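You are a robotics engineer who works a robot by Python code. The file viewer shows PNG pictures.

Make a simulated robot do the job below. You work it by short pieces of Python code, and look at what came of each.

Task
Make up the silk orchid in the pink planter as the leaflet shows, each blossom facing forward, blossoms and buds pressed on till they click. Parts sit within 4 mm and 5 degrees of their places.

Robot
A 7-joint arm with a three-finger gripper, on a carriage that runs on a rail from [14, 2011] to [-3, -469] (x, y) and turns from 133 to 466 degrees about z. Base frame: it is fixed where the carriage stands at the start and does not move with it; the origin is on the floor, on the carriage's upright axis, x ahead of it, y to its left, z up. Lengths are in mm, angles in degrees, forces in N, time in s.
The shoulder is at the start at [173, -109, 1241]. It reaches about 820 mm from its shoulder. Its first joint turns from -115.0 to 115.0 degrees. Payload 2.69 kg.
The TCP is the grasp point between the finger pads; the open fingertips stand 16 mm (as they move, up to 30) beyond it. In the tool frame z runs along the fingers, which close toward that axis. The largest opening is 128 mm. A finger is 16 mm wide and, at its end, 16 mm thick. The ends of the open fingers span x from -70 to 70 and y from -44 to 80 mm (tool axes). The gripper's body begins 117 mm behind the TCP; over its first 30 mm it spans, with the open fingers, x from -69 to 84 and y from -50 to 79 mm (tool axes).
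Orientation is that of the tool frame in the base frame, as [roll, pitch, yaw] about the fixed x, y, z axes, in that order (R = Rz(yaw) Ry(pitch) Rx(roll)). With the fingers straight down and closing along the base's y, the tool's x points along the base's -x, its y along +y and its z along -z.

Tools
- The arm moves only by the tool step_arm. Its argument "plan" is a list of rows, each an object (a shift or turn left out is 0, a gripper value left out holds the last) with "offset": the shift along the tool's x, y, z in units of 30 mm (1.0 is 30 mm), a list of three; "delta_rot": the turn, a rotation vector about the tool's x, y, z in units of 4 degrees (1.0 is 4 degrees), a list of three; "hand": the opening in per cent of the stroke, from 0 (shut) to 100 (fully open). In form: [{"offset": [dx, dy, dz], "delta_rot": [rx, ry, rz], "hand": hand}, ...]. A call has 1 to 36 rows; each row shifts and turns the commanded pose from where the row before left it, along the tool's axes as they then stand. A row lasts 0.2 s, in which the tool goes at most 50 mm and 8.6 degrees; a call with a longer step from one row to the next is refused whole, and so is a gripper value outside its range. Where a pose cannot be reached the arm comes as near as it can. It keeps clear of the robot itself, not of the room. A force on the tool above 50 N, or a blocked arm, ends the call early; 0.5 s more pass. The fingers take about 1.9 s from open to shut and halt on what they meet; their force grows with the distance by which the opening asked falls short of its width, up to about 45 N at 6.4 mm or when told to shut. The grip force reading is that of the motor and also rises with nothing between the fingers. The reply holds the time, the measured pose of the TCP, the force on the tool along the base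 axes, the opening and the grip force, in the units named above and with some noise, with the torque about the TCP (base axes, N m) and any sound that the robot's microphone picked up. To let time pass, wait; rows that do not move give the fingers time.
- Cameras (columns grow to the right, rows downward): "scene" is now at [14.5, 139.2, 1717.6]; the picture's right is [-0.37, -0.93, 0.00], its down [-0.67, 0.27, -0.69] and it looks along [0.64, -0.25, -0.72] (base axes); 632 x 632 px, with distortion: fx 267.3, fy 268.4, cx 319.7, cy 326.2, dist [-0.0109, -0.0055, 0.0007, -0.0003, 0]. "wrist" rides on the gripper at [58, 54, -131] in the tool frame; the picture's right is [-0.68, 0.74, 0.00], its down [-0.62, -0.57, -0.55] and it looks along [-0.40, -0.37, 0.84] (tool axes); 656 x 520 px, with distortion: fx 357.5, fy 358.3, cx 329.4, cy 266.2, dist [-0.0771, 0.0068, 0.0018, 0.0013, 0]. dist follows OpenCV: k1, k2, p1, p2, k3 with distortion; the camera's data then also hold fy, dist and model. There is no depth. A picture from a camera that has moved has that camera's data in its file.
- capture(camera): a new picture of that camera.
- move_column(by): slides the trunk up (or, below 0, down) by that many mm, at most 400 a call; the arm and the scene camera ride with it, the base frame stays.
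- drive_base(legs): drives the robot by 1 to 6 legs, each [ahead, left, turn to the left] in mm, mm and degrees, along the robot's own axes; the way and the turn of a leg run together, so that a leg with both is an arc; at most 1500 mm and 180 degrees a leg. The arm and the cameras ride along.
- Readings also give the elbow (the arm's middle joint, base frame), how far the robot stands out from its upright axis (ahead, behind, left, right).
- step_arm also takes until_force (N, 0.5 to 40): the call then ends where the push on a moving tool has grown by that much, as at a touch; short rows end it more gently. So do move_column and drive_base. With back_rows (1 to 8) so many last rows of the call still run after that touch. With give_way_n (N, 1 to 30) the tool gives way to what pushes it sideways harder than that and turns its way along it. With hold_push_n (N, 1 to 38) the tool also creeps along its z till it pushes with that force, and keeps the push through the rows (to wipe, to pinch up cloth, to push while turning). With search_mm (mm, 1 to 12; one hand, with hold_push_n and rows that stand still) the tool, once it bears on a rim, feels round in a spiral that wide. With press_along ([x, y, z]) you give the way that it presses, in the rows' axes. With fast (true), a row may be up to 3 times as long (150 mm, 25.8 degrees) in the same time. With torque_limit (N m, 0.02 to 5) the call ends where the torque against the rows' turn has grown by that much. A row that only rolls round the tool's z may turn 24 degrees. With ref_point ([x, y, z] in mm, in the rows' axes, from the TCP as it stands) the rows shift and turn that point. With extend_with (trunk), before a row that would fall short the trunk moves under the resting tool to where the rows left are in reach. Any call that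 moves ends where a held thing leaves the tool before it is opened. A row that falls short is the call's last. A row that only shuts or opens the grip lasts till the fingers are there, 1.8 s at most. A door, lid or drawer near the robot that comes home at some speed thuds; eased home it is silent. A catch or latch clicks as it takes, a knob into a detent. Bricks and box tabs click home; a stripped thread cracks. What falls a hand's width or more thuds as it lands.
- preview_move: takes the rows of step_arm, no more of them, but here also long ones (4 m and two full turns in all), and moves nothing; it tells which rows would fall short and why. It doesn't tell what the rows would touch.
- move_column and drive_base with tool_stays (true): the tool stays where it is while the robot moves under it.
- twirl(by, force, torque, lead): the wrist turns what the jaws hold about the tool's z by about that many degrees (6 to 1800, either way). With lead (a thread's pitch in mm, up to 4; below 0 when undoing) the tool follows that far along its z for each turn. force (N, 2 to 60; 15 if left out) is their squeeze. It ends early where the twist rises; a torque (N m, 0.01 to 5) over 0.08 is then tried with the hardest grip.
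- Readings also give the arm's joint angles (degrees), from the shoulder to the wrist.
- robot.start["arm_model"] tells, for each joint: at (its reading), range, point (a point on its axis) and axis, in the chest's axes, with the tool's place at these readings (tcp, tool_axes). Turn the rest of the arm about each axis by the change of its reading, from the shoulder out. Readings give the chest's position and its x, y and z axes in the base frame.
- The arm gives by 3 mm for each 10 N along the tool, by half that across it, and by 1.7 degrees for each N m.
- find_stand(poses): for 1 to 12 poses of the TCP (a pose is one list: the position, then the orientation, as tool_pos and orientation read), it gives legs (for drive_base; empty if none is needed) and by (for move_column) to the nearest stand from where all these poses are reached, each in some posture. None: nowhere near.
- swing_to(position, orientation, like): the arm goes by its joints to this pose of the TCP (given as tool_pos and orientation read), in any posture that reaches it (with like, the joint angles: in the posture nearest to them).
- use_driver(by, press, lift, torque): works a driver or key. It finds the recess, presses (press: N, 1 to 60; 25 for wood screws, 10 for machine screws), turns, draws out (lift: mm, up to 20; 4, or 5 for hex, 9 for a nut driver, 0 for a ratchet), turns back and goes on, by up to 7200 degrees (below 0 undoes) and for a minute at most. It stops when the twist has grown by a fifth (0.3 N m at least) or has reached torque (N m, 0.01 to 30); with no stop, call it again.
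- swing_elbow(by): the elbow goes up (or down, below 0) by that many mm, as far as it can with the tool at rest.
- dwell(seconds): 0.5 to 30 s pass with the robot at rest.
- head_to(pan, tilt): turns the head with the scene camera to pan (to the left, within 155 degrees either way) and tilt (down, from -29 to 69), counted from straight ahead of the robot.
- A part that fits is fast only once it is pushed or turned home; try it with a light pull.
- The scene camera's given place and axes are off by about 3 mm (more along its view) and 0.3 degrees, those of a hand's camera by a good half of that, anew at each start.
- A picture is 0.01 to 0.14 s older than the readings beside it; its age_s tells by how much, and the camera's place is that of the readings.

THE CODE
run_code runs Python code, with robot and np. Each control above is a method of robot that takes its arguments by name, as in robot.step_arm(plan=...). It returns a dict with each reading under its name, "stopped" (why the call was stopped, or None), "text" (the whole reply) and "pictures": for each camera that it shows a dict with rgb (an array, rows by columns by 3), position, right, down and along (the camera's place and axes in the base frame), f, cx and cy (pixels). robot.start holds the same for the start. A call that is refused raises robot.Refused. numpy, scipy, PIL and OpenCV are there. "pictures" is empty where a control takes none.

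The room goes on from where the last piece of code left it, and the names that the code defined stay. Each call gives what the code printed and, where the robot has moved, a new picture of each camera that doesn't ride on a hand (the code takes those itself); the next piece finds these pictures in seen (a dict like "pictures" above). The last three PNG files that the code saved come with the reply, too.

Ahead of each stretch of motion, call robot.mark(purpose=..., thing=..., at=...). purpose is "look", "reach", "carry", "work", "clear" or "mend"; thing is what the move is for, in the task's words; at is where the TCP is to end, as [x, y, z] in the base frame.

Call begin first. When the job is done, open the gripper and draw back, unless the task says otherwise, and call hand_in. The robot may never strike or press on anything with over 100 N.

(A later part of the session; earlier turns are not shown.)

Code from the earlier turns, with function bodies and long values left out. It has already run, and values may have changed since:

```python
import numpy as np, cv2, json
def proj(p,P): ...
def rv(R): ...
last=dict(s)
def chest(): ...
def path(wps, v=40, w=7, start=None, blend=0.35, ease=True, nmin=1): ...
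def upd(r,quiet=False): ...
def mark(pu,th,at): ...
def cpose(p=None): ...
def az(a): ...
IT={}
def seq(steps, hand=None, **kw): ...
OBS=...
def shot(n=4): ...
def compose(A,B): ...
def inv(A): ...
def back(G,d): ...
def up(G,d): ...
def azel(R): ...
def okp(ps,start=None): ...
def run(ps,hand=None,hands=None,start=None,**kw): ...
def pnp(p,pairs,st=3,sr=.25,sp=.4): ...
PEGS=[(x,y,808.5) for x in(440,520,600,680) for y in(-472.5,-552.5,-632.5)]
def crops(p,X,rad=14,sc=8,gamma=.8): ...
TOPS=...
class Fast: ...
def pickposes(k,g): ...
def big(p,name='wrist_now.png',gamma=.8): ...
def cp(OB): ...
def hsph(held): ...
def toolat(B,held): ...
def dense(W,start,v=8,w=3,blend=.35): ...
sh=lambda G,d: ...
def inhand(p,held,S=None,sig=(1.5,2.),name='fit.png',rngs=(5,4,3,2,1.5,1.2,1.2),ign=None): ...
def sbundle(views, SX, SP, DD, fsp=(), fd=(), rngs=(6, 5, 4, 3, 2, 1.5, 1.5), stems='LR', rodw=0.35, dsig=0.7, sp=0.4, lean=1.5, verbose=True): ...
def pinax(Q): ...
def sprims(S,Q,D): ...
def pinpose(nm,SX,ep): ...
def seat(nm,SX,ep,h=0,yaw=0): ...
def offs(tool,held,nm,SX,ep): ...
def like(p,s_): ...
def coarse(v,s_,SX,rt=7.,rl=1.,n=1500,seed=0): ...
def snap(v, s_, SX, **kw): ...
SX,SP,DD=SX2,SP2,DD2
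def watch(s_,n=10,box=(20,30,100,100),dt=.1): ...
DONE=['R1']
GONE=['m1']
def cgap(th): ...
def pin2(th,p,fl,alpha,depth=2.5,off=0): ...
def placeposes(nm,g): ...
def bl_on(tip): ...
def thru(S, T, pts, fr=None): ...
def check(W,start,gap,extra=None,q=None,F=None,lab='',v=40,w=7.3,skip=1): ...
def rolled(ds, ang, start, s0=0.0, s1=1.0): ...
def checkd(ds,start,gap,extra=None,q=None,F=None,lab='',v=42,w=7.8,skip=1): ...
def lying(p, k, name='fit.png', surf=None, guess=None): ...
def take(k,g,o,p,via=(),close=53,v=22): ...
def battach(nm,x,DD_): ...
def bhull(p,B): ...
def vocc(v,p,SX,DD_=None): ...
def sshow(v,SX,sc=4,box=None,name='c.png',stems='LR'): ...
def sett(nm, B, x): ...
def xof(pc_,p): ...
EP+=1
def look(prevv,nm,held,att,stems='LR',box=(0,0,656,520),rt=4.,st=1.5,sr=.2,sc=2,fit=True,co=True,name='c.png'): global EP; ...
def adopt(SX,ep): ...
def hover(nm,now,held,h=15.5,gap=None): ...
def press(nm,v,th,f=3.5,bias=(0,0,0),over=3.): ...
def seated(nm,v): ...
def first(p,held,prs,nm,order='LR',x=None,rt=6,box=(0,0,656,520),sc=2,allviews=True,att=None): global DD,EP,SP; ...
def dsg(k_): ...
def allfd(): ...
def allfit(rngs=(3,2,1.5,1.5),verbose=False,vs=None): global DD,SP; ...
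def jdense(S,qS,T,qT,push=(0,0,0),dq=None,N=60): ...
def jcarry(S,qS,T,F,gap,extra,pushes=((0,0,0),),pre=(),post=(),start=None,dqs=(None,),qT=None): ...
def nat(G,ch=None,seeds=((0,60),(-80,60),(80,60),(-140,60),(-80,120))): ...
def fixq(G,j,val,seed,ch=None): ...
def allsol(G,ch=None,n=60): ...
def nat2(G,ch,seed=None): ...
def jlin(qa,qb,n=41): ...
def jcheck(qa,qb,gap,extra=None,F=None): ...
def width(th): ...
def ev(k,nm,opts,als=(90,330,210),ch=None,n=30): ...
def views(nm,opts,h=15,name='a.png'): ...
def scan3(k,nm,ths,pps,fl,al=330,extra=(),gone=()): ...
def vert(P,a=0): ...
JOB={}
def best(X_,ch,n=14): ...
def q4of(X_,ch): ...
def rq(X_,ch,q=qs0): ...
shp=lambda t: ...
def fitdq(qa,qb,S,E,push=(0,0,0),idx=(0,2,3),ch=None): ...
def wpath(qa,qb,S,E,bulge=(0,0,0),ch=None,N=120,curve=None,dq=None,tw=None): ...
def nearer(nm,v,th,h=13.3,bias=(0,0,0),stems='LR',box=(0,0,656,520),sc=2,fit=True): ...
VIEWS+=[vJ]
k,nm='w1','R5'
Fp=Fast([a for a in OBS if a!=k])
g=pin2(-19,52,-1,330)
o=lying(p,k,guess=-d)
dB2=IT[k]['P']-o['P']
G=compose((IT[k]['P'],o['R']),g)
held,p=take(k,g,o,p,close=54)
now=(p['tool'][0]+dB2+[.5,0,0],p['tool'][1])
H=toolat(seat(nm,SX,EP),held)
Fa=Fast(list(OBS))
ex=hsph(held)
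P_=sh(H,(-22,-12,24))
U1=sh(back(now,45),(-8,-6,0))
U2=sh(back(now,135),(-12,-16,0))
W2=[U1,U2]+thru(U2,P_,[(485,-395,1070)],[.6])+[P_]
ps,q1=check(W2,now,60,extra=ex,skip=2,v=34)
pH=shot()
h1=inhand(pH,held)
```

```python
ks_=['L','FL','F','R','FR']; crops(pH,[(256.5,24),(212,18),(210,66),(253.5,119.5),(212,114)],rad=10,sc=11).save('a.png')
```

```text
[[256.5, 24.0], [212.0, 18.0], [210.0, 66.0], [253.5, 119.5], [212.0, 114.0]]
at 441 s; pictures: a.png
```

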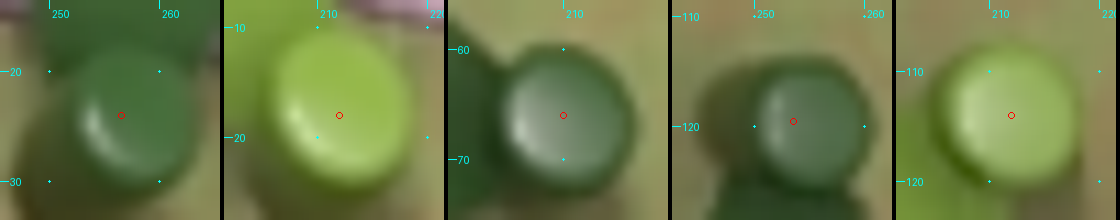

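```python
prs=[(np.array(TOPS[a]),u) for a,u in zip(ks_,[(258,23.7),(212.3,17.3),(210.4,66),(255.2,119.6),(212,113.9)])]
held=h1; vH=first(pH,held,prs,'R5',order='R')
```

```text
pnp [ 2.99  1.56 -5.58  0.04 -0.   -0.19] res px [-0.3  0.2  0.4 -0.2 -0.3  0.1 -0.1 -0.   0.3 -0.1] sd [2.89 2.65 2.03]
coarse R [ 0.3 -1.8 -4.7  0.5 -0.4] score 0.54
cam [ 4.55  3.09 -2.65 -0.23  0.32 -0.26] {'pts': [-0.3, 0.3, 0.5, -0.0, -0.1, 0.1, -0.1, -0.4, 0.5, -0.3], 'L': (0.13, 53), 'R': (0.15, 166), 'R1': (0.15, 143), 'R2': (0.13, 150), 'L2': (0.2, 51), 'R3': (0.13, 156), 'R4': (0.19, 152)}
stem (34, 'L') [ 0.27  0.11  0.11 -0.86 -0.81 -0.59]
stem (34, 'R') [ 0.1   0.21 -0.07  0.87 -0.3   0.32]
mouth over collar 23.38 side [-14.59  -8.17  -0.2 ] turn off [-0.5  0.2 -0.3]
all: cam [ 4.84  2.99 -2.54 -0.22  0.37 -0.28] {'pts': [-0.3, 0.3, 0.5, -0.0, -0.1, 0.1, -0.1, -0.4, 0.5, -0.3], 'L': (0.11, 53), 'R': (0.15, 166), 'R1': (0.1, 144), 'R2': (0.13, 151), 'L2': (0.18, 51), 'R3': (0.11, 157), 'R4': (0.15, 152)} [[0.24, 0.1, 0.09, -0.86, -0.77, -0.62], [0.22, 0.19, -0.04, 0.88, -0.32, 0.33]] fo -0.37
{'L1': [0.1, 0.3, 0.6], 'L2': [-0.1, 0.1, 0.4], 'L3': [0.6, -0.0, -0.0], 'L4': [-0.4, 0.1, 0.5], 'L5': [1.1, -0.2, -0.1], 'Lt': [0.3, -0.2, 0.5], 'R1': [0.1, 0.2, 0.6], 'R2': [-0.1, 0.2, 0.3], 'R3': [0.3, -0.2, -0.1], 'R4': [-0.2, 0.1, 0.5], 'R5': [0.7, -0.0, -0.1], 'Rt': [0.4, -0.2, 0.6], 'Rb1': [-0.3, 0.8, 0.5], 'Rr1': [-0.0, -0.4, -0.2], 'Rb2': [0.1, 0.5, 0.3], 'Rr2': [-0.1, -0.0, -0.2], 'Lb1': [-0.6, 0.9, 0.5], 'Lr1': [-0.3, 0.3, 0.2], 'Lb2': [-0.1, 0.4, 0.2], 'Lr2': [-0.0, 0.9, 0.4], 'Rb3': [-0.2, 1.0, 0.8], 'Rr3': [0.1, 0.1, -0.1], 'Lb3': [-0.8, 1.2, 0.6], 'Lr3': [-0.2, 0.4, 0.1], 'Lb4': [-0.2, 0.2, 0.2], 'Lr4': [-0.1, 0.2, 0.4], 'Rb4': [-0.1, 0.4, 0.1], 'Rr4': [-0.2, 0.2, -0.1]}
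mouth over collar 23.38 side [-14.48  -8.2   -0.21] turn off [-0.5  0.3 -0.4]
at 441 s; pictures: c.png
```

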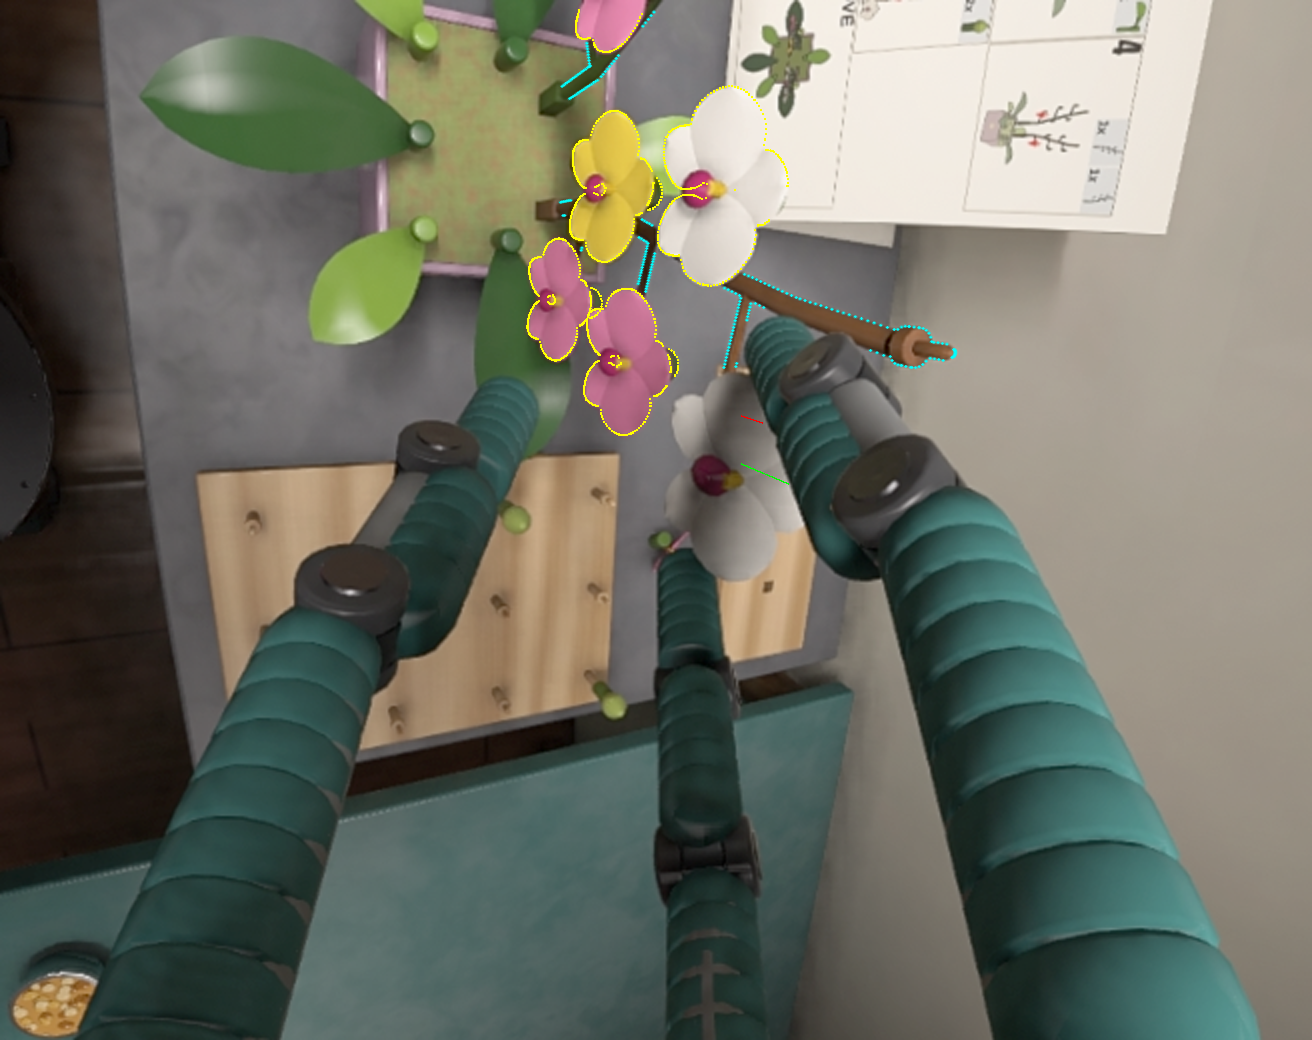

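```python
r=hover('R5',vH['tool'],held,h=16)
vI=look(vH,'R5',held,DONE,box=(200,0,560,330),sc=3)
```

```text
move [14.4  7.9 -7.4] [(3.7, 'stemR', 'held', 6), (334.6, 'table', 'tip330', 1)] down [(11.2, 'R4', 'tip90', 2), (15.0, 'stemR', 'tip90', 1)]
t 442.1 pos [548.2, -359.1, 1134.6] ori [150.4, 9.3, 137.6] F [-0.2, -0.1, -0.7] T [0.0, 0.06, -0.01] gap 59.5 gf 26.1 
 q [41.1, -67.4, 3.0, 82.7, -18.5, 74.9, 46.0] chest [-3.1, -465.4, 1037.0]  
  >> joints allow a turn about the tool's z of: [130.0, -220.0]
 cam-err [-4.64 -1.29  1.81] [ 0.16 -0.12  0.36]
in hand: shift [ 0.09  0.03 -0.09] turn(blossom axes) [0.24 0.29 0.03] rms 0.12 108 0 sd [0.22 0.1  0.29 0.36 0.37 0.26]
coarse R [ 0.9  0.4 -2.8 -0.   0.3] score 0.59
cam [ 0.06 -0.31  0.66 -0.03 -0.01 -0.02] {'L': (0.12, 61), 'R': (0.14, 121), 'R1': (0.11, 128), 'R2': (0.11, 145), 'L2': (0.13, 68), 'R3': (0.13, 162), 'R4': (0.17, 150)}
stem (35, 'L') [-0.02 -0.04  0.03 -1.05 -0.76 -0.14]
stem (35, 'R') [ 0.01  0.09 -0.13  0.81 -0.34  0.37]
mouth over collar 15.64 side [-0.57  0.37  0.  ] turn off [0.  0.  0.3]
at 442 s; pictures: scene, c.png
```

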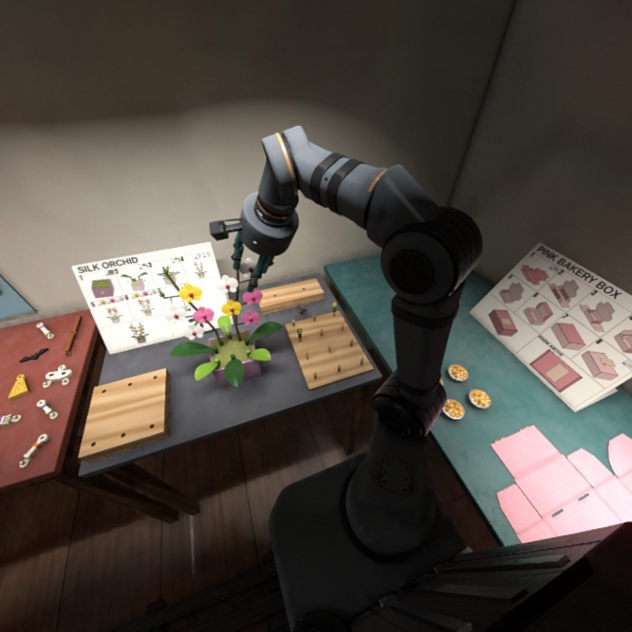

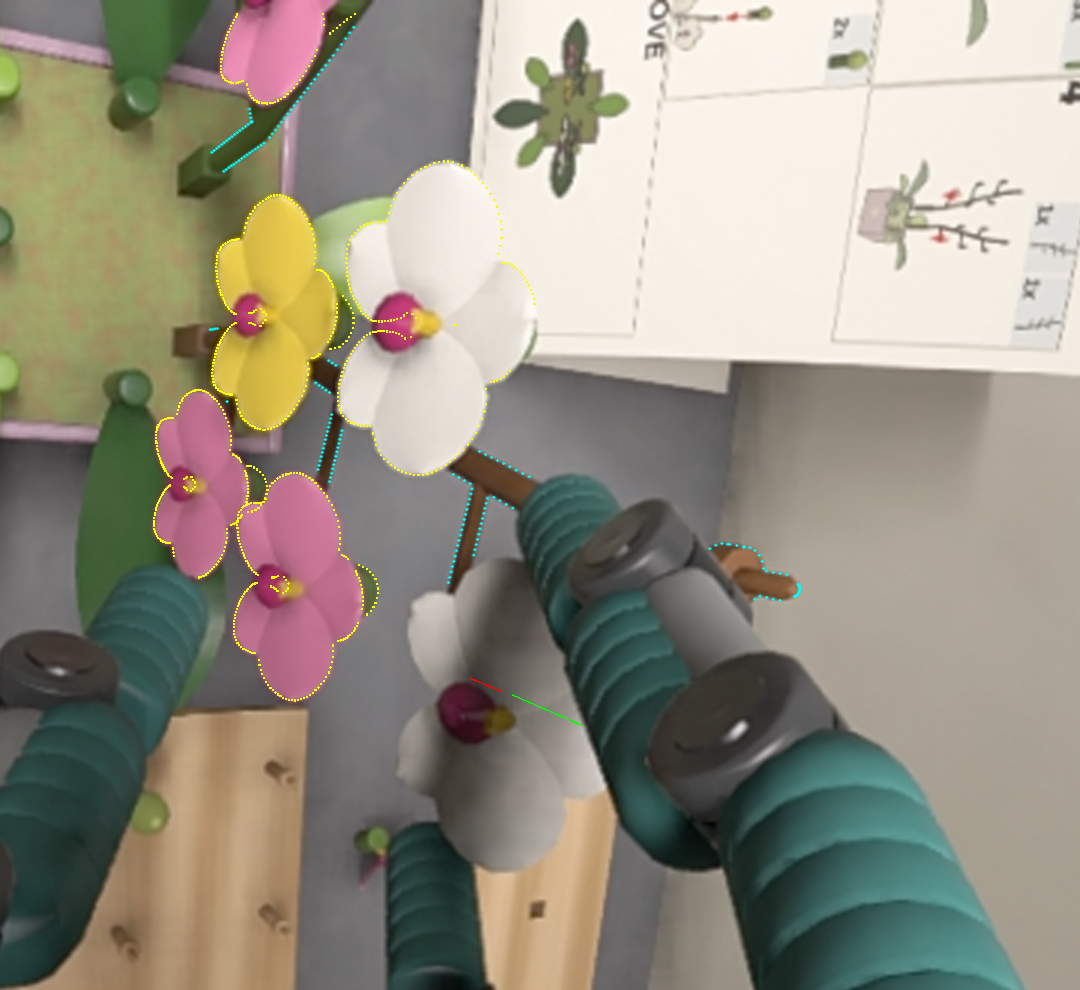

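```python
r=press('R5',vI,'white blossom',bias=(-.6,.2,0),over=4)
vJ=look(vI,'R5',held,DONE,box=(200,0,560,330),sc=3)
```

```text
t 444.8 pos [549.2, -362.0, 1119.6] ori [150.1, 9.3, 137.5] F [-0.7, 0.6, 1.5] T [0.09, 0.04, 0.03] gap 59.5 gf 25.6 
 q [42.4, -68.6, 2.9, 86.8, -16.4, 69.5, 47.5] chest [-3.3, -465.4, 1037.0] STOP stopped in row 10: the force on the tool changed by as much as was asked; the commanded pose now lies on the row's line, as far along as the tool got
  >> joints allow a turn about the tool's z of: [130.0, -220.0]
  >> heard: snap
  >> stopped in row 10: the force on the tool changed by as much as was asked; the commanded pose now lies on the row's line, as far along as the tool got
in hand: shift [ 0.04  0.05 -0.01] turn(blossom axes) [-0.03 -0.06  0.2 ] rms 0.13 107 0 sd [0.23 0.11 0.31 0.38 0.39 0.27]
coarse R [ 2.1 -2.  -2.6  0.1  0.5] score 0.60
cam [ 0.08  0.79  0.49  0.1  -0.01  0.02] {'L': (0.13, 63), 'R': (0.15, 119), 'R1': (0.1, 134), 'R2': (0.11, 151), 'L2': (0.13, 52), 'R3': (0.13, 153), 'R4': (0.19, 155)}
stem (36, 'L') [-0.01 -0.02  0.02 -0.9  -0.79 -0.26]
stem (36, 'R') [-0.01 -0.1  -0.09  0.94 -0.23  0.53]
mouth over collar 0.50 side [-0.62  0.11 -0.  ] turn off [-0. -0.  0.]
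at 445 s; pictures: scene, c.png
```

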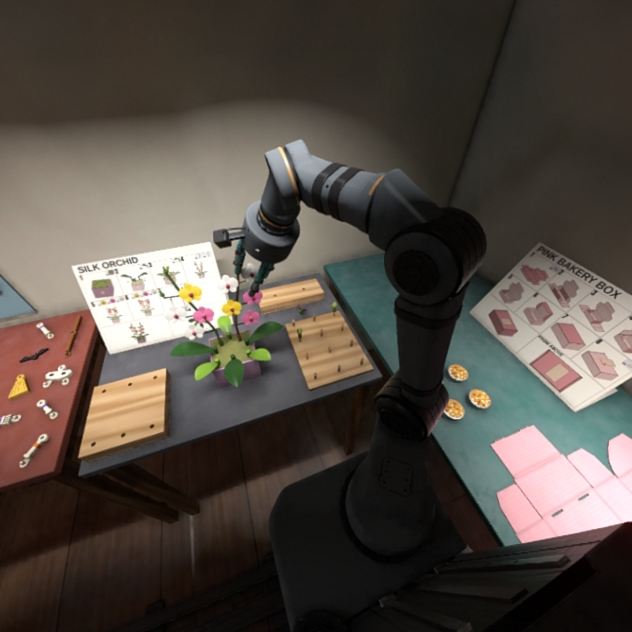

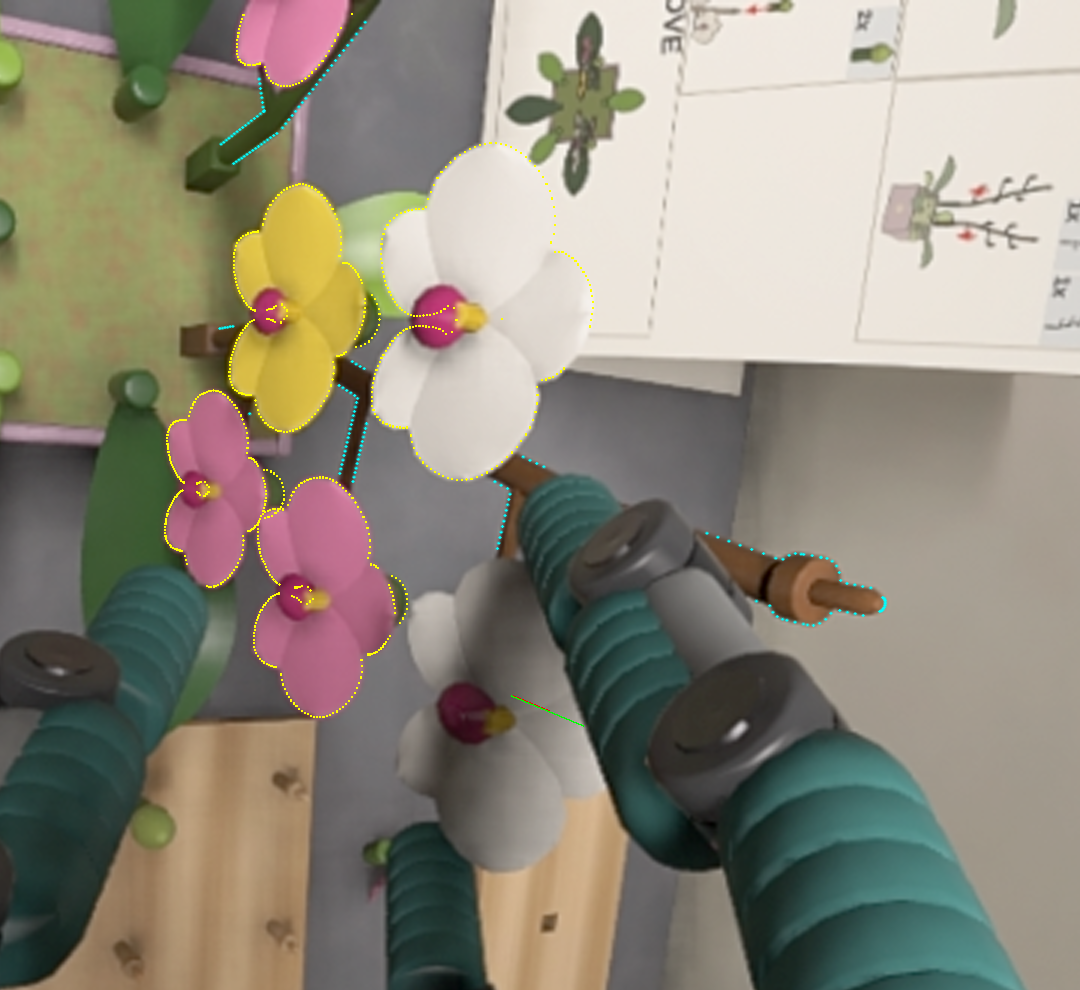

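```python
seated('R5',vJ); VIEWS+=[vJ]; now=vJ['tool']; k,nm='m3','L5'; Fp=Fast([a for a in OBS if a!=k]); Fa=Fast(list(OBS)); ch=chest()
for th,pp,dp in [(23,50.5,2.5),(25,49,2.5),(26,49,2.5),(25,49.5,1.5),(27,48,1.5),(22,51,1.5),(24,50,1.5)]:
    g=pin2(th,pp,1,330,depth=dp); G,A=pickposes(k,g); H,B,C_=placeposes(nm,g)
    print(th,pp,dp,np.round(azel(G[1])),Fp.why(A,66,n=3),Fp.why([G],59.5,n=2),'q4',round(q4of(G,ch)),round(q4of(back(G,40),ch)),round(q4of(sh(back(G,40),(-8,0,0)),ch)),Fa.why([H]+C_,60,n=1))
views('L5',[(24,50,1,a) for a in(330,90,210)])
```

```text
R5 seated off [-0.11  0.62  0.5 ] [ 0.  -0.5 -0.1]
23 50.5 2.5 [-100.   81.] [(3.2, 'pegboard', 'tip330', 0), (5.6, 'table', 'tip210', 0), (9.3, 'block', 'tip90', 0)] [(3.7, 'pegboard', 'tip330', 0), (5.5, 'table', 'tip210', 0)] q4 32 21 36 [(12.9, 'stemL', 'tip90', 2)]
25 49 2.5 [-97.  79.] [(4.3, 'pegboard', 'tip330', 0), (4.6, 'table', 'tip210', 0), (9.9, 'block', 'tip90', 0)] [(4.3, 'pegboard', 'tip330', 0), (4.6, 'table', 'tip210', 0)] q4 28 -1 33 [(12.4, 'stemL', 'tip90', 2)]
26 49 2.5 [-99.  78.] [(4.1, 'pegboard', 'tip330', 0), (4.1, 'table', 'tip210', 0), (10.2, 'block', 'tip90', 0)] [(4.1, 'pegboard', 'tip330', 0), (4.2, 'table', 'tip210', 0)] q4 31 20 36 [(12.2, 'stemL', 'tip90', 2)]
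25 49.5 1.5 [-100.   79.] [(4.8, 'pegboard', 'tip330', 0), (5.6, 'table', 'tip210', 0), (9.9, 'block', 'tip90', 0)] [(4.7, 'pegboard', 'tip330', 0), (5.6, 'table', 'tip210', 0)] q4 32 20 36 [(12.8, 'stemL', 'tip90', 2)]
27 48 1.5 [-97.  77.] [(4.6, 'table', 'tip210', 0), (5.8, 'pegboard', 'tip330', 0), (10.6, 'block', 'tip90', 0)] [(4.7, 'table', 'tip210', 0), (5.6, 'pegboard', 'tip330', 0)] q4 27 -1 32 [(12.4, 'stemL', 'tip90', 2)]
22 51 1.5 [-100.   82.] [(3.9, 'pegboard', 'tip330', 0), (7.1, 'table', 'tip210', 0), (9.0, 'block', 'tip90', 0)] [(4.4, 'pegboard', 'tip330', 0), (7.0, 'table', 'tip210', 0)] q4 31 19 36 [(13.4, 'stemL', 'tip90', 2)]
24 50 1.5 [-100.   80.] [(4.4, 'pegboard', 'tip330', 0), (6.1, 'table', 'tip210', 0), (9.6, 'block', 'tip90', 0)] [(4.6, 'pegboard', 'tip330', 0), (6.1, 'table', 'tip210', 0)] q4 32 21 36 [(13.0, 'stemL', 'tip90', 2)]
at 445 s; pictures: a.png
```

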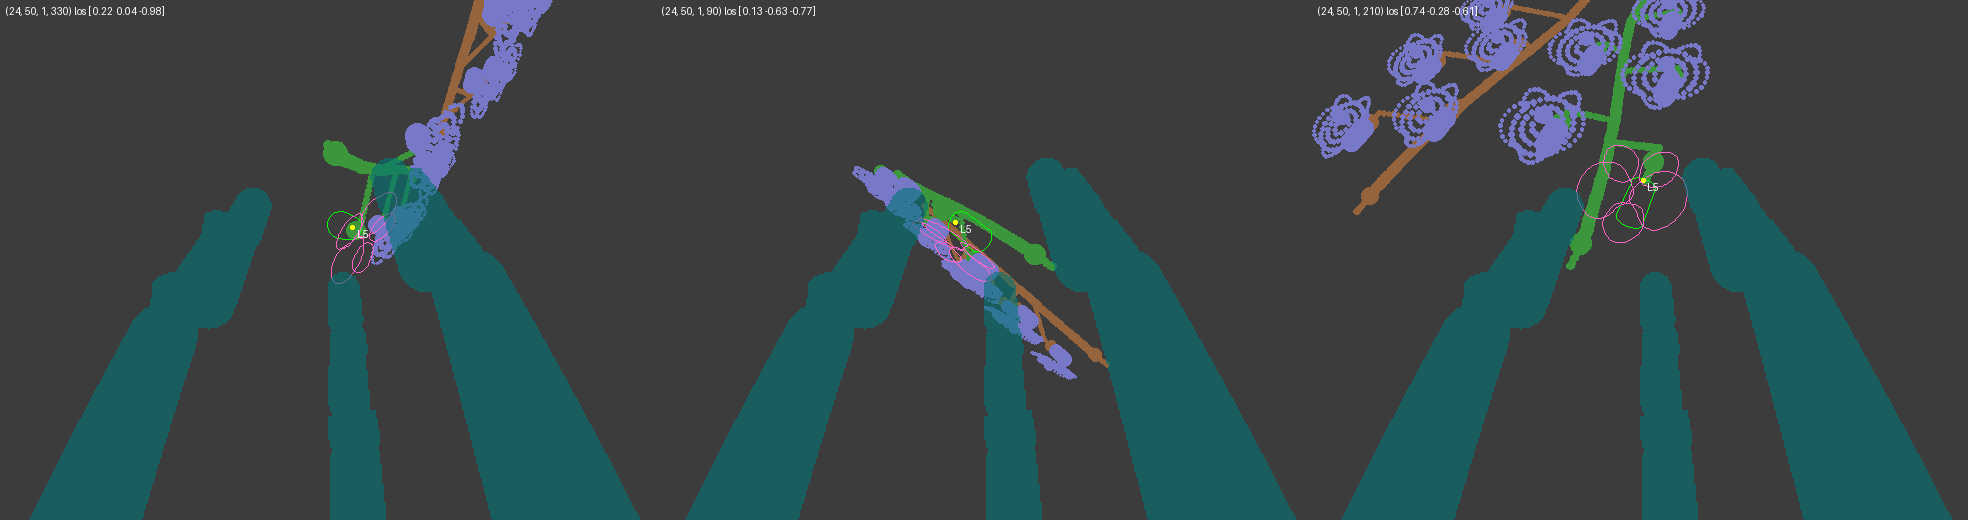

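```python
g=pin2(25,50,1,330,depth=1.5); G,A=pickposes(k,g); T=sh(back(G,40),(-7,0,0)); T2=sh(back(G,125),(-45,5,0))
print(Fp.why(dense([G],T,v=3),66,n=4),Fa.why(dense([T],T2,v=5),66,n=4),[round(q4of(X_,ch)) for X_ in(G,T,T2)])
zb=-now[1][:,2]; print(zb.round(2),'release',[(gp,Fast([a for a in OBS if a!='R5']).why([now],gp,n=2)) for gp in (60,66)])
for d in [zb*28,zb*22+[-10,-5,0],np.array([-25,-12,12.])]:
    B1=sh(now,d); print(np.round(d),Fa.why(dense([B1],now,v=3),66,n=3))
B1=sh(now,zb*24+[-8,-3,0])
for pts,fr in [([(520,-430,1130),(610,-520,1040)],[.2,.65]),([(525,-440,1125),(625,-520,1030)],[.25,.7])]:
    W=[B1]+thru(B1,T2,pts,fr)+[T2,T]; ps,q1=check(W,now,66,skip=4); print(okp(ps+[G],start=now))
```

```text
[(4.3, 'pegboard', 'tip330', 14), (5.6, 'table', 'tip210', 14), (9.9, 'block', 'tip90', 14), (12.3, 'pegs', 'tip330', 10)] [(22.3, 'pegs', 'tip330', 19), (24.9, 'm3', 'tip90', 19), (48.9, 'table', 'tip210', 19)] [35, 38, 52]
[-0.44 -0.27  0.86] release [(60, [(11.6, 'R4', 'tip90', 0), (20.3, 'stemR', 'tip90', 0)]), (66, [(12.2, 'R4', 'tip90', 0), (17.7, 'stemR', 'tip90', 0)])]
[-12.  -8.  24.] [(2.7, 'R5', 'tip90', 0), (24.4, 'stemR', 'k1_90', 0), (314.0, 'table', 'tip330', 0)]
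[-20. -11.  19.] [(2.1, 'R5', 'tip90', 1), (24.6, 'stemR', 'k1_90', 0), (313.7, 'table', 'tip330', 0)]
[-25. -12.  12.] [(1.4, 'R5', 'tip90', 2), (24.6, 'stemR', 'k1_90', 0), (313.4, 'table', 'tip330', 0)]
 13 rows; clear [(14.8, 'R5', 'tip90', 2), (22.3, 'pegs', 'tip330', 56), (24.9, 'm3', 'tip90', 56), (48.5, 'table', 'tip210', 55)] of 61 
   q end [ 23. -16.  67.  32. -19.  97.  33.   0.] err 0.0 |q5|,|q7| max [20. 47.] q6 74.0 98.0 arm [(129.6, 'R5', 'fore', 6), (154.9, 'stemR', 'fore', 6)]
(True, 'every row is in reach')
 13 rows; clear [(12.3, 'R5', 'tip90', 3), (22.3, 'pegs', 'tip330', 56), (24.9, 'm3', 'tip90', 56), (48.5, 'table', 'tip210', 55)] of 61 
   q end [ 23. -16.  67.  31. -19.  97.  33.   0.] err 0.0 |q5|,|q7| max [20. 47.] q6 74.0 99.0 arm [(129.7, 'R5', 'fore', 6), (154.9, 'stemR', 'fore', 6)]
(True, 'every row is in reach')
at 445 s; pictures: scene
```

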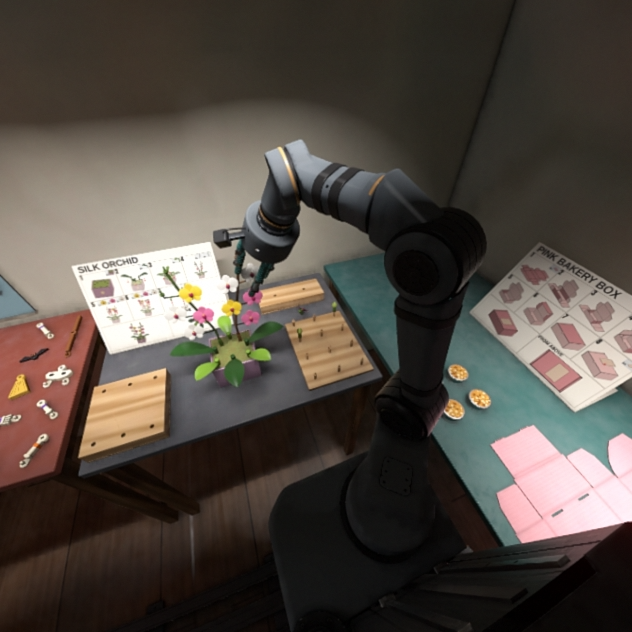

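```python
B1=sh(now,zb*28+[-8,-2,0]); W=thru(B1,T2,[(512,-425,1135),(610,-520,1040)],[.2,.65])+[T2,T]
ps=path([B1],start=now,v=16,ease=False)+path(W,start=B1,v=38,w=7.3); ok=okp(ps,start=now); print(ok,len(ps),Fa.why(dense(ps[2:],ps[1],v=5,blend=.5),66,n=4))
if ok[0]:
    mark('clear','white blossom',B1[0]); seq([{'g':66}])
    mark('reach','magenta blossom',G[0]); r=run(ps,start=now)
    p=shot(); big(p); print(proj(p,np.array([IT[k]['P']])))
```

```text
(True, 'every row is in reach') 16 [(13.8, 'R5', 'tip210', 0), (22.3, 'pegs', 'tip330', 92), (24.9, 'm3', 'tip90', 92), (48.9, 'table', 'tip210', 92)]
t 445.5 pos [549.5, -362.0, 1119.3] ori [150.3, 9.5, 137.7] F [-1.2, -0.2, 0.7] T [0.04, 0.01, -0.02] gap 66.1 gf 0.1 
 q [42.0, -68.4, 3.1, 86.4, -17.1, 70.2, 47.5] chest [-3.2, -465.4, 1037.0]  
  >> mean force: [-0.2, -0.36, -0.01]
  >> joints allow a turn about the tool's z of: [130.0, -220.0]
t 449.9 pos [724.4, -522.6, 846.1] ori [174.3, -8.5, 111.5] F [0.1, 0.6, -0.5] T [0.0, -0.02, 0.01] gap 66.1 gf 0.1 
 q [23.8, -17.2, 66.3, 32.2, -18.9, 96.4, 32.7] chest [-2.9, -465.2, 1037.3]  
  >> joints allow a turn about the tool's z of: [140.0, -200.0]
 cam-err [-1.22  0.11  2.3 ] [-0.27 -0.11  0.28]
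[370.12 198.23]
at 450 s; pictures: scene, wrist_now.png
```

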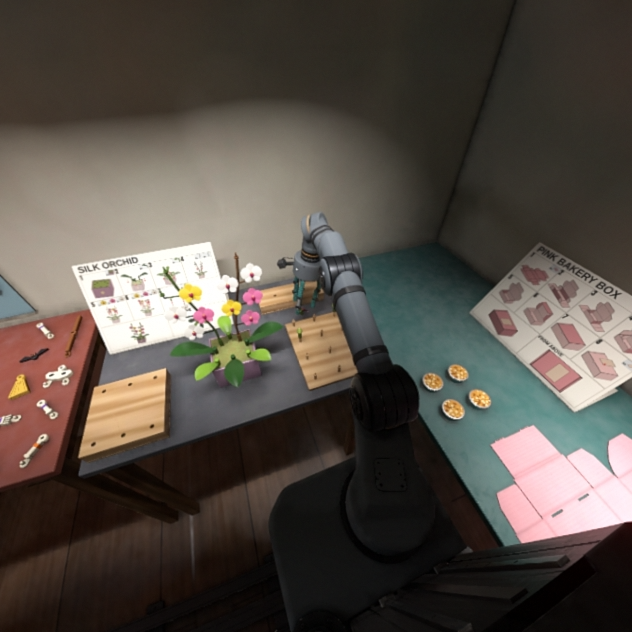

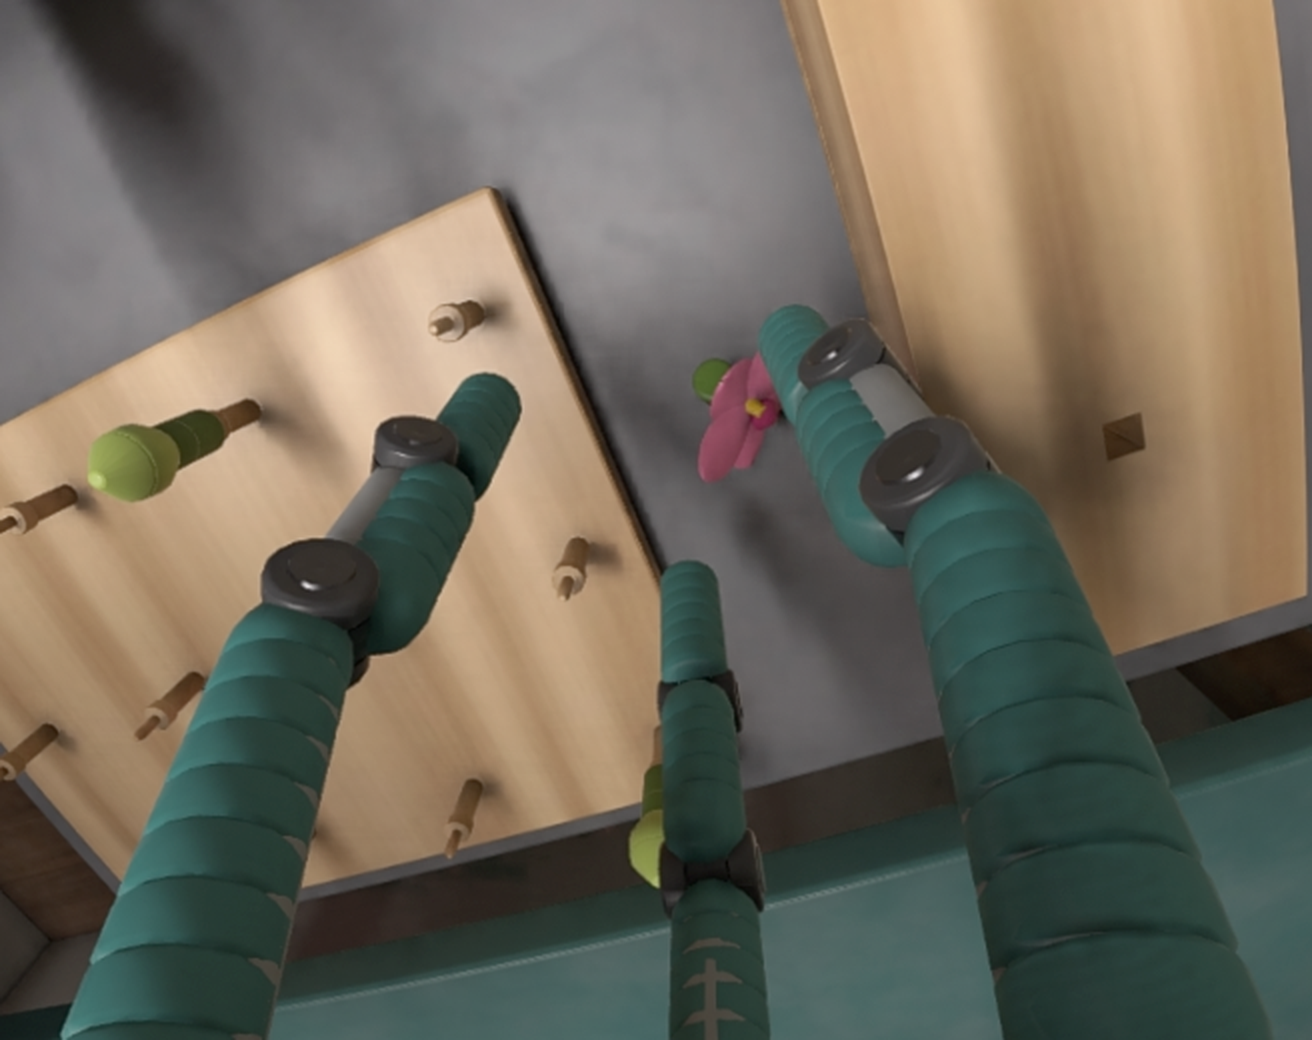

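```python
pB4=p; o=lying(p,k,guess=np.array([0,0.,0])); print(proj(p,np.array(PEGS)).round(1))
crops(p,[(217,164),(281.5,298),(224.5,425),(69.5,368)],rad=10,sc=12).save('a.png')
```

```text
m3 seen P [ 748.26 -527.58  783.33] az -46.3 el 34.0 roll -11.4 | map P [ 746.65 -525.02  782.1 ] az -46.0 el 34.7 roll -11.3 | offset [-1.6  2.6 -1.2] rms 0.1 118 29 sd [0.08 0.23 0.85]
[[-81.9 303.4]
 [ -7.6 392.1]
 [ 58.6 464.2]
 [ -7.6 264.9]
 [ 68.4 366. ]
 [133.7 446.3]
 [ 89.3 217.4]
 [163.1 333.6]
 [223.7 423.6]
 [213.5 160.5]
 [278.7 294.1]
 [329.3 395.3]]
[[217.0, 164.0], [281.5, 298.0], [224.5, 425.0], [69.5, 368.0]]
at 450 s; pictures: fit.png, a.png
```

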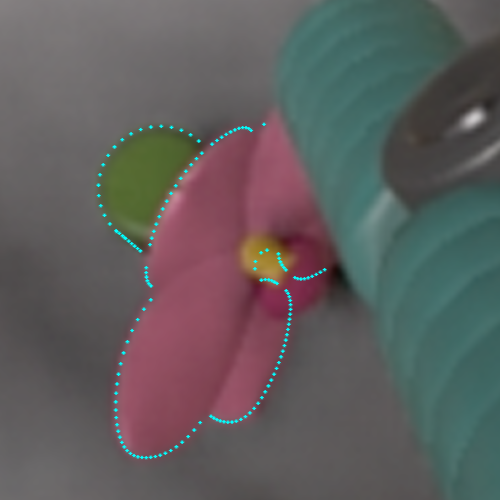

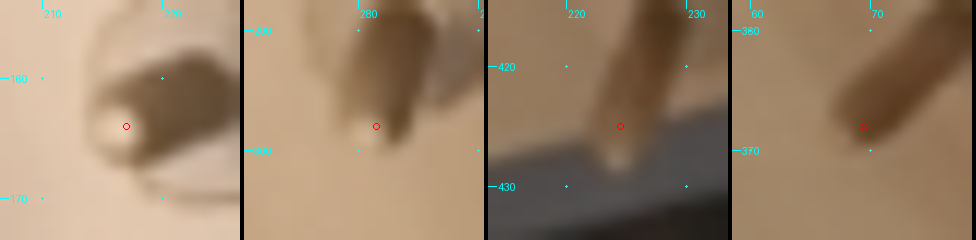

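```python
pB4c=pnp(p,[((680,-472.5,808.5),(216.2,164.4)),((680,-552.5,808.5),(280.5,298.7)),((600,-632.5,808.5),(224.3,427.7)),((520,-552.5,808.5),(68.2,369))],st=4,sr=.3)
dd=pB4c['tool'][0]-p['tool'][0]; print(dd.round(1))
if np.linalg.norm(dd-(IT[k]['P']-o['P']))<2.5:
    G=compose((IT[k]['P'],o['R']),g); print(Fp.why([G],66,n=3),round(q4of(G,chest())))
    held,p=take(k,g,o,p,close=54)
    if held is not None: print(held[0].round(1),inv(g)[0].round(1),rv(held[1]@inv(g)[1].T).round(1),held[0][:2]@az(60)[:2])
```

```text
pnp [-0.96  2.21 -1.88  0.12  0.02  0.33] res px [-0.1  0.   0.1 -0.1 -0.1 -0.1  0.1  0.1] sd [0.49 0.74 0.84]
[-0.7  2.4 -2. ]
[(5.0, 'pegboard', 'tip330', 0), (5.5, 'table', 'tip210', 0), (9.7, 'block', 'tip90', 0)] 32
way in [(5.0, 'pegboard', 'tip330', 11), (5.5, 'table', 'tip210', 11)] blossom [(3.0, 'm3', 'tip90', 15)]
t 451.9 pos [733.5, -521.1, 805.9] ori [174.5, -9.3, 111.0] F [-0.2, 0.3, 0.3] T [-0.02, 0.0, -0.03] gap 66.1 gf 0.1 
 q [18.0, -9.9, 74.0, 24.9, -18.4, 96.7, 31.5] chest [-3.0, -465.3, 1037.4]  
  >> joints allow a turn about the tool's z of: [150.0, -200.0]
 cam-err [ 0.06 -3.39  1.66] [-0.18 -0.24  0.15]
t 453.6 pos [733.4, -521.6, 806.3] ori [174.4, -9.6, 110.9] F [-1.6, -0.5, 2.1] T [0.0, -0.04, 0.01] gap 59.7 gf 26.7 
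 q [17.2, -8.6, 74.5, 24.0, -18.7, 97.6, 30.9] chest [-3.6, -465.9, 1037.4]  
  >> mean force: [-0.17, -0.18, 1.32]
  >> joints allow a turn about the tool's z of: [150.0, -200.0]
in hand: shift [ 0.88 -0.25  0.58] turn(blossom axes) [-0.45 -1.06  1.79] rms 0.14 124 28 sd [0.1  0.19 0.58 0.2  0.2  0.37]
[-14.5   8.6  21.9] [-15.4   8.9  21.4] [-2.   0.2 -0.6] 0.21918973745252227
at 454 s; pictures: scene, fit.png, wrist_now.png
```

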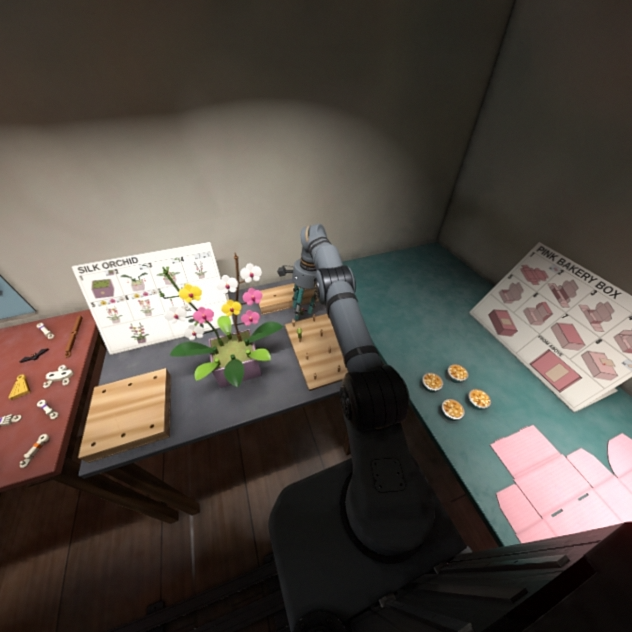

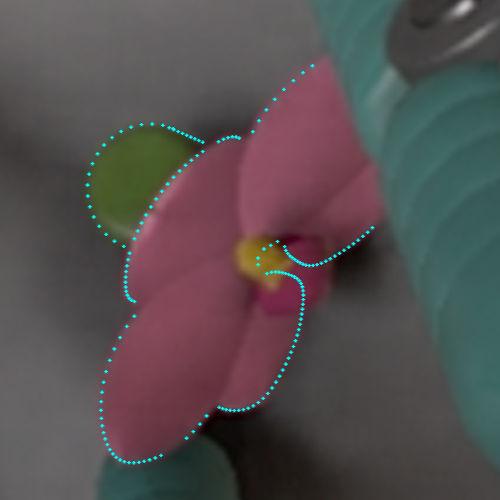

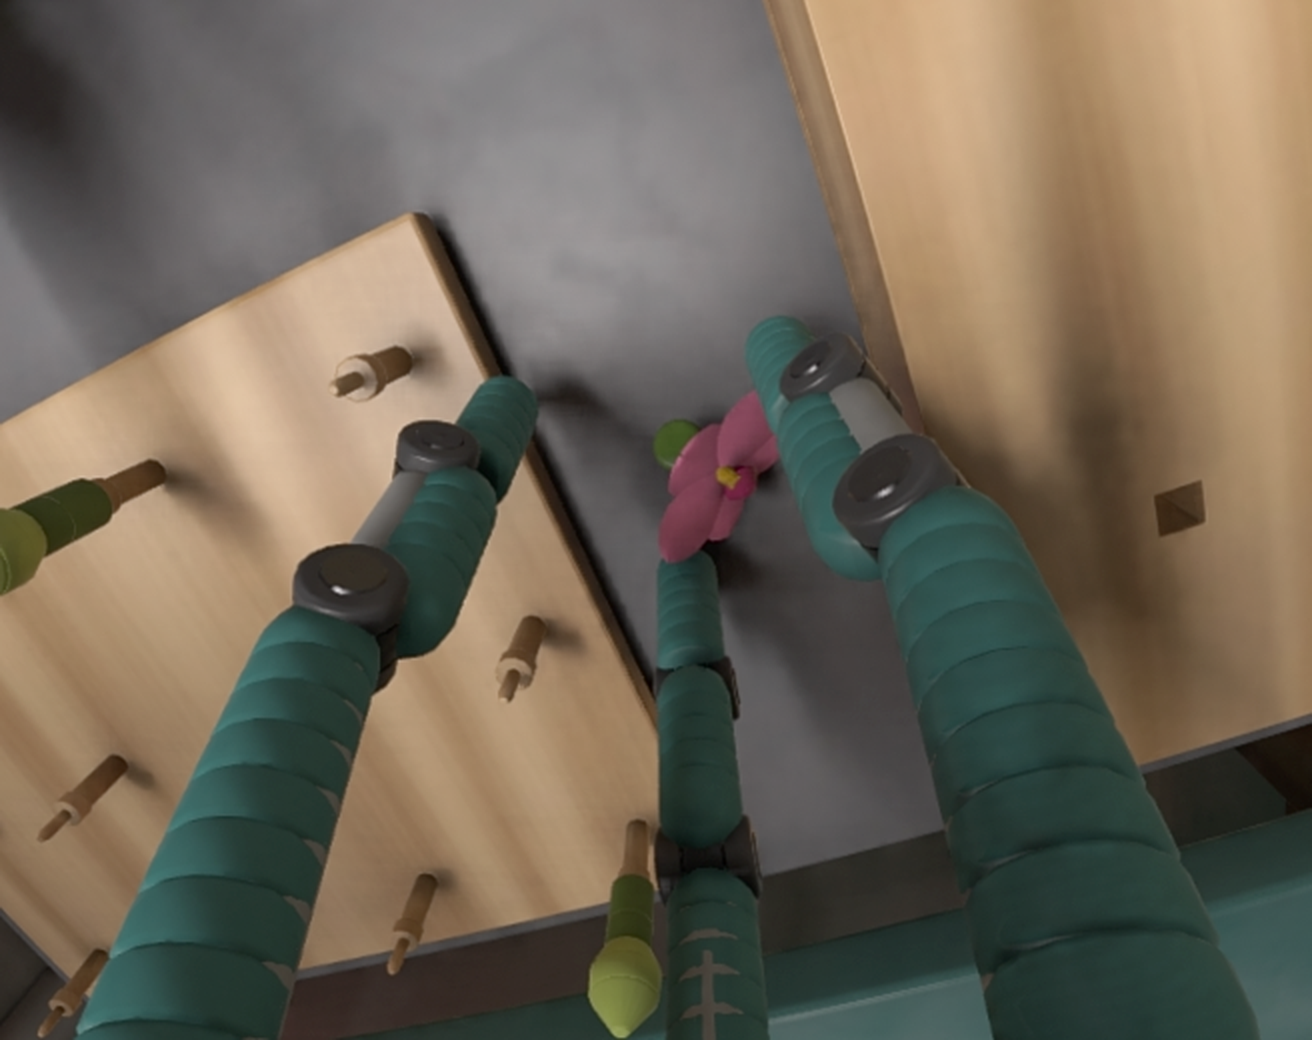

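```python
pB5=p; OBS.pop(k); GONE.append(k); now=(p['tool'][0]+[-1.2,2.5,-1.6],p['tool'][1]); UPZ=248; chU=(chest()[0]+[0,0,UPZ],chest()[1])
H=toolat(seat(nm,SX,EP),held); Fa=Fast(list(OBS)); ex=hsph(held); print(H[0].round(1),azel(H[1]),[Fa.why([up(H,h_)],60,n=2) for h_ in (0,8,16)])
print('lift',Fa.why(dense([up(now,UPZ)],now,v=4)[1:],60,extra=ex,n=4))
for d in [(-22,0,24),(-20,14,24),(-12,24,24),(-30,10,28)]:
    P_=sh(H,d); print(d,Fa.why(dense([up(H,16)],P_,v=3),60,n=2),Fa.why([P_],60,extra=ex,n=2))
for a in ['b1','b2','Lt','Rt']: print(a,best(JOB[a],chU))
print('L5',best(H,chU),[s[:2] for s in allsol(H,chU,n=20) if s[1][5]>0 and s[1][1]<10][:3])
```

```text
[ 583.1 -135.6 1131.9] (np.float64(147.4), np.float64(55.0)) [[(14.3, 'L4', 'tip90', 0), (17.4, 'stemL', 'tip90', 0)], [(15.5, 'stemL', 'tip90', 0), (337.0, 'table', 'tip210', 0)], [(13.8, 'stemL', 'tip90', 0), (345.0, 'table', 'tip210', 0)]]
lift [(6.5, 'table', 'held', 0), (10.8, 'pegboard', 'tip330', 0), (13.7, 'block', 'tip90', 1), (16.4, 'pegs', 'tip330', 2)]
(-22, 0, 24) [(13.8, 'stemL', 'tip90', 8), (341.0, 'table', 'tip210', 5)] [(21.3, 'stemL', 'held', 0), (346.4, 'table', 'held', 0)]
(-20, 14, 24) [(13.8, 'stemL', 'tip90', 9), (339.8, 'table', 'tip210', 7)] [(23.1, 'stemL', 'held', 0), (346.4, 'table', 'held', 0)]
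(-12, 24, 24) [(13.8, 'stemL', 'tip90', 10), (339.7, 'table', 'tip210', 8)] [(25.0, 'stemL', 'held', 0), (346.4, 'table', 'held', 0)]
(-30, 10, 28) [(13.8, 'stemL', 'tip90', 12), (341.0, 'table', 'tip210', 9)] [(350.4, 'table', 'held', 0)]
b1 - 0 q4  38 (-164, -60) | +72 q4  75 (  -8,  32)
b2 - 2 q4  28 (-162, -66) | +37 q4  39 ( -16,  59)
Lt -22 q4  35 (-142,-115) | +41 q4  43 ( -35, 109)
Rt -15 q4  56 (-149,-100) | +56 q4  61 ( -30,  97)
L5 -12 q4  80 ( 152, -60) | +68 q4  70 ( -61,  80) [(68, [-5, -53, 50, 70, -61, 80, -107]), (67, [-7, -51, 49, 71, -61, 79, -106]), (63, [-18, -38, 45, 80, -61, 72, -103])]
at 454 s; pictures: none, as the robot has not moved
```

```python
mark('carry','magenta blossom',H[0]); r=upd(robot.move_column(by=UPZ))
c_=cpose(); now=(c_[0]+[-1.2,2.5,-1.6],c_[1]); qn=np.array(last['joint angles'],float); P_=sh(H,(-22,14,25)); qP=fixq(P_,1,-52,np.array([-5,-53,50,70,-61,80,-107.]))[:7]; print(qn,qP.round())
from scipy.interpolate import CubicSpline
def spl(pts):
    pts=np.array(pts,float); d=np.r_[0,np.cumsum(np.linalg.norm(np.diff(pts,axis=0),axis=1))]; return CubicSpline(d/d[-1],pts,bc_type='natural')
cv=spl([now[0],(590,-475,1110),(490,-330,1150),(490,-170,1170),P_[0]])
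d2,qs=wpath(qn,qP,now,P_,curve=cv); ps,q1=checkd(d2,now,60,extra=ex,v=42,w=8.2); print(qs.max(0).round(),qs.min(0).round(),np.array([p_[0] for p_ in ps])[::2].round().astype(int).tolist()); print(okp(ps,start=now)); print([np.round(azel(p_[1])).tolist() for p_ in ps[::2]])
W2=thru(now,P_,[(590,-478,1110),(485,-330,1150),(488,-160,1172)])+[P_]; ps2,q2=check(W2,now,60,extra=ex,w=8.2); print(okp(ps2,start=now))
```

```text
t 456.7 pos [734.0, -522.3, 1051.8] ori [174.5, -9.5, 110.9] F [-0.6, 0.6, 0.7] T [0.0, -0.02, 0.01] gap 59.7 gf 26.7 
 q [18.7, -10.6, 74.7, 24.1, -18.5, 97.1, 31.4] chest [-2.9, -466.1, 1286.9]  
[ 18.7 -10.6  74.7  24.1 -18.5  97.1  31.4] [  -9.  -52.   46.   71.  -61.   84. -108.]
 30 rows; clear [(16.1, 'R5', 'k1_210', 53), (25.0, 'stemL', 'held', 117), (250.3, 'table', 'held', 0)] of 119 
   q end [  -7.  -54.   47.   69.  -62.   85. -109.    0.] err 0.0 |q5|,|q7| max [ 62. 109.] q6 85.0 100.0 arm [(129.0, 'stemR', 'j6', 6), (149.1, 'R5', 'j6', 6)]
[ 19. -11.  74.  97. -19.  97.  30.] [ -16.  -52.   30.   26.  -61.   84. -108.] [[720, -516, 1056], [676, -508, 1075], [636, -497, 1092], [601, -481, 1106], [572, -461, 1117], [548, -437, 1126], [528, -411, 1133], [511, -381, 1140], [497, -350, 1146], [486, -316, 1153], [476, -280, 1159], [472, -242, 1165], [475, -203, 1170], [495, -164, 1169], [545, -130, 1160]]
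(True, 'every row is in reach')
[[-89.0, 80.0], [-44.0, 81.0], [-12.0, 79.0], [9.0, 76.0], [23.0, 73.0], [36.0, 70.0], [48.0, 68.0], [59.0, 66.0], [71.0, 64.0], [83.0, 63.0], [95.0, 62.0], [108.0, 61.0], [121.0, 60.0], [133.0, 59.0], [145.0, 56.0]]
 17 rows; clear [(10.1, 'R5', 'tip330', 26), (25.0, 'stemL', 'held', 74), (99.0, 'table', 'palm', 43)] of 76 
   q end [ -19.  -38.   75.    2. -104.  159.  172.   60.] err 60.4 |q5|,|q7| max [105. 172.] q6 35.0 160.0 arm [(185.5, 'R5', 'j6', 2), (195.3, 'stemR', 'j6', 2)]
(False, "would fall short: row 12, 13, 14, 15, 16, 17 (row 12: the arm would meet the robot's body; short by 29.0 mm and 6.0 degrees; another posture of the arm reaches the last pose; with extend_with the robot looks for a place from which the rows are in reach)")
at 457 s; pictures: scene
```

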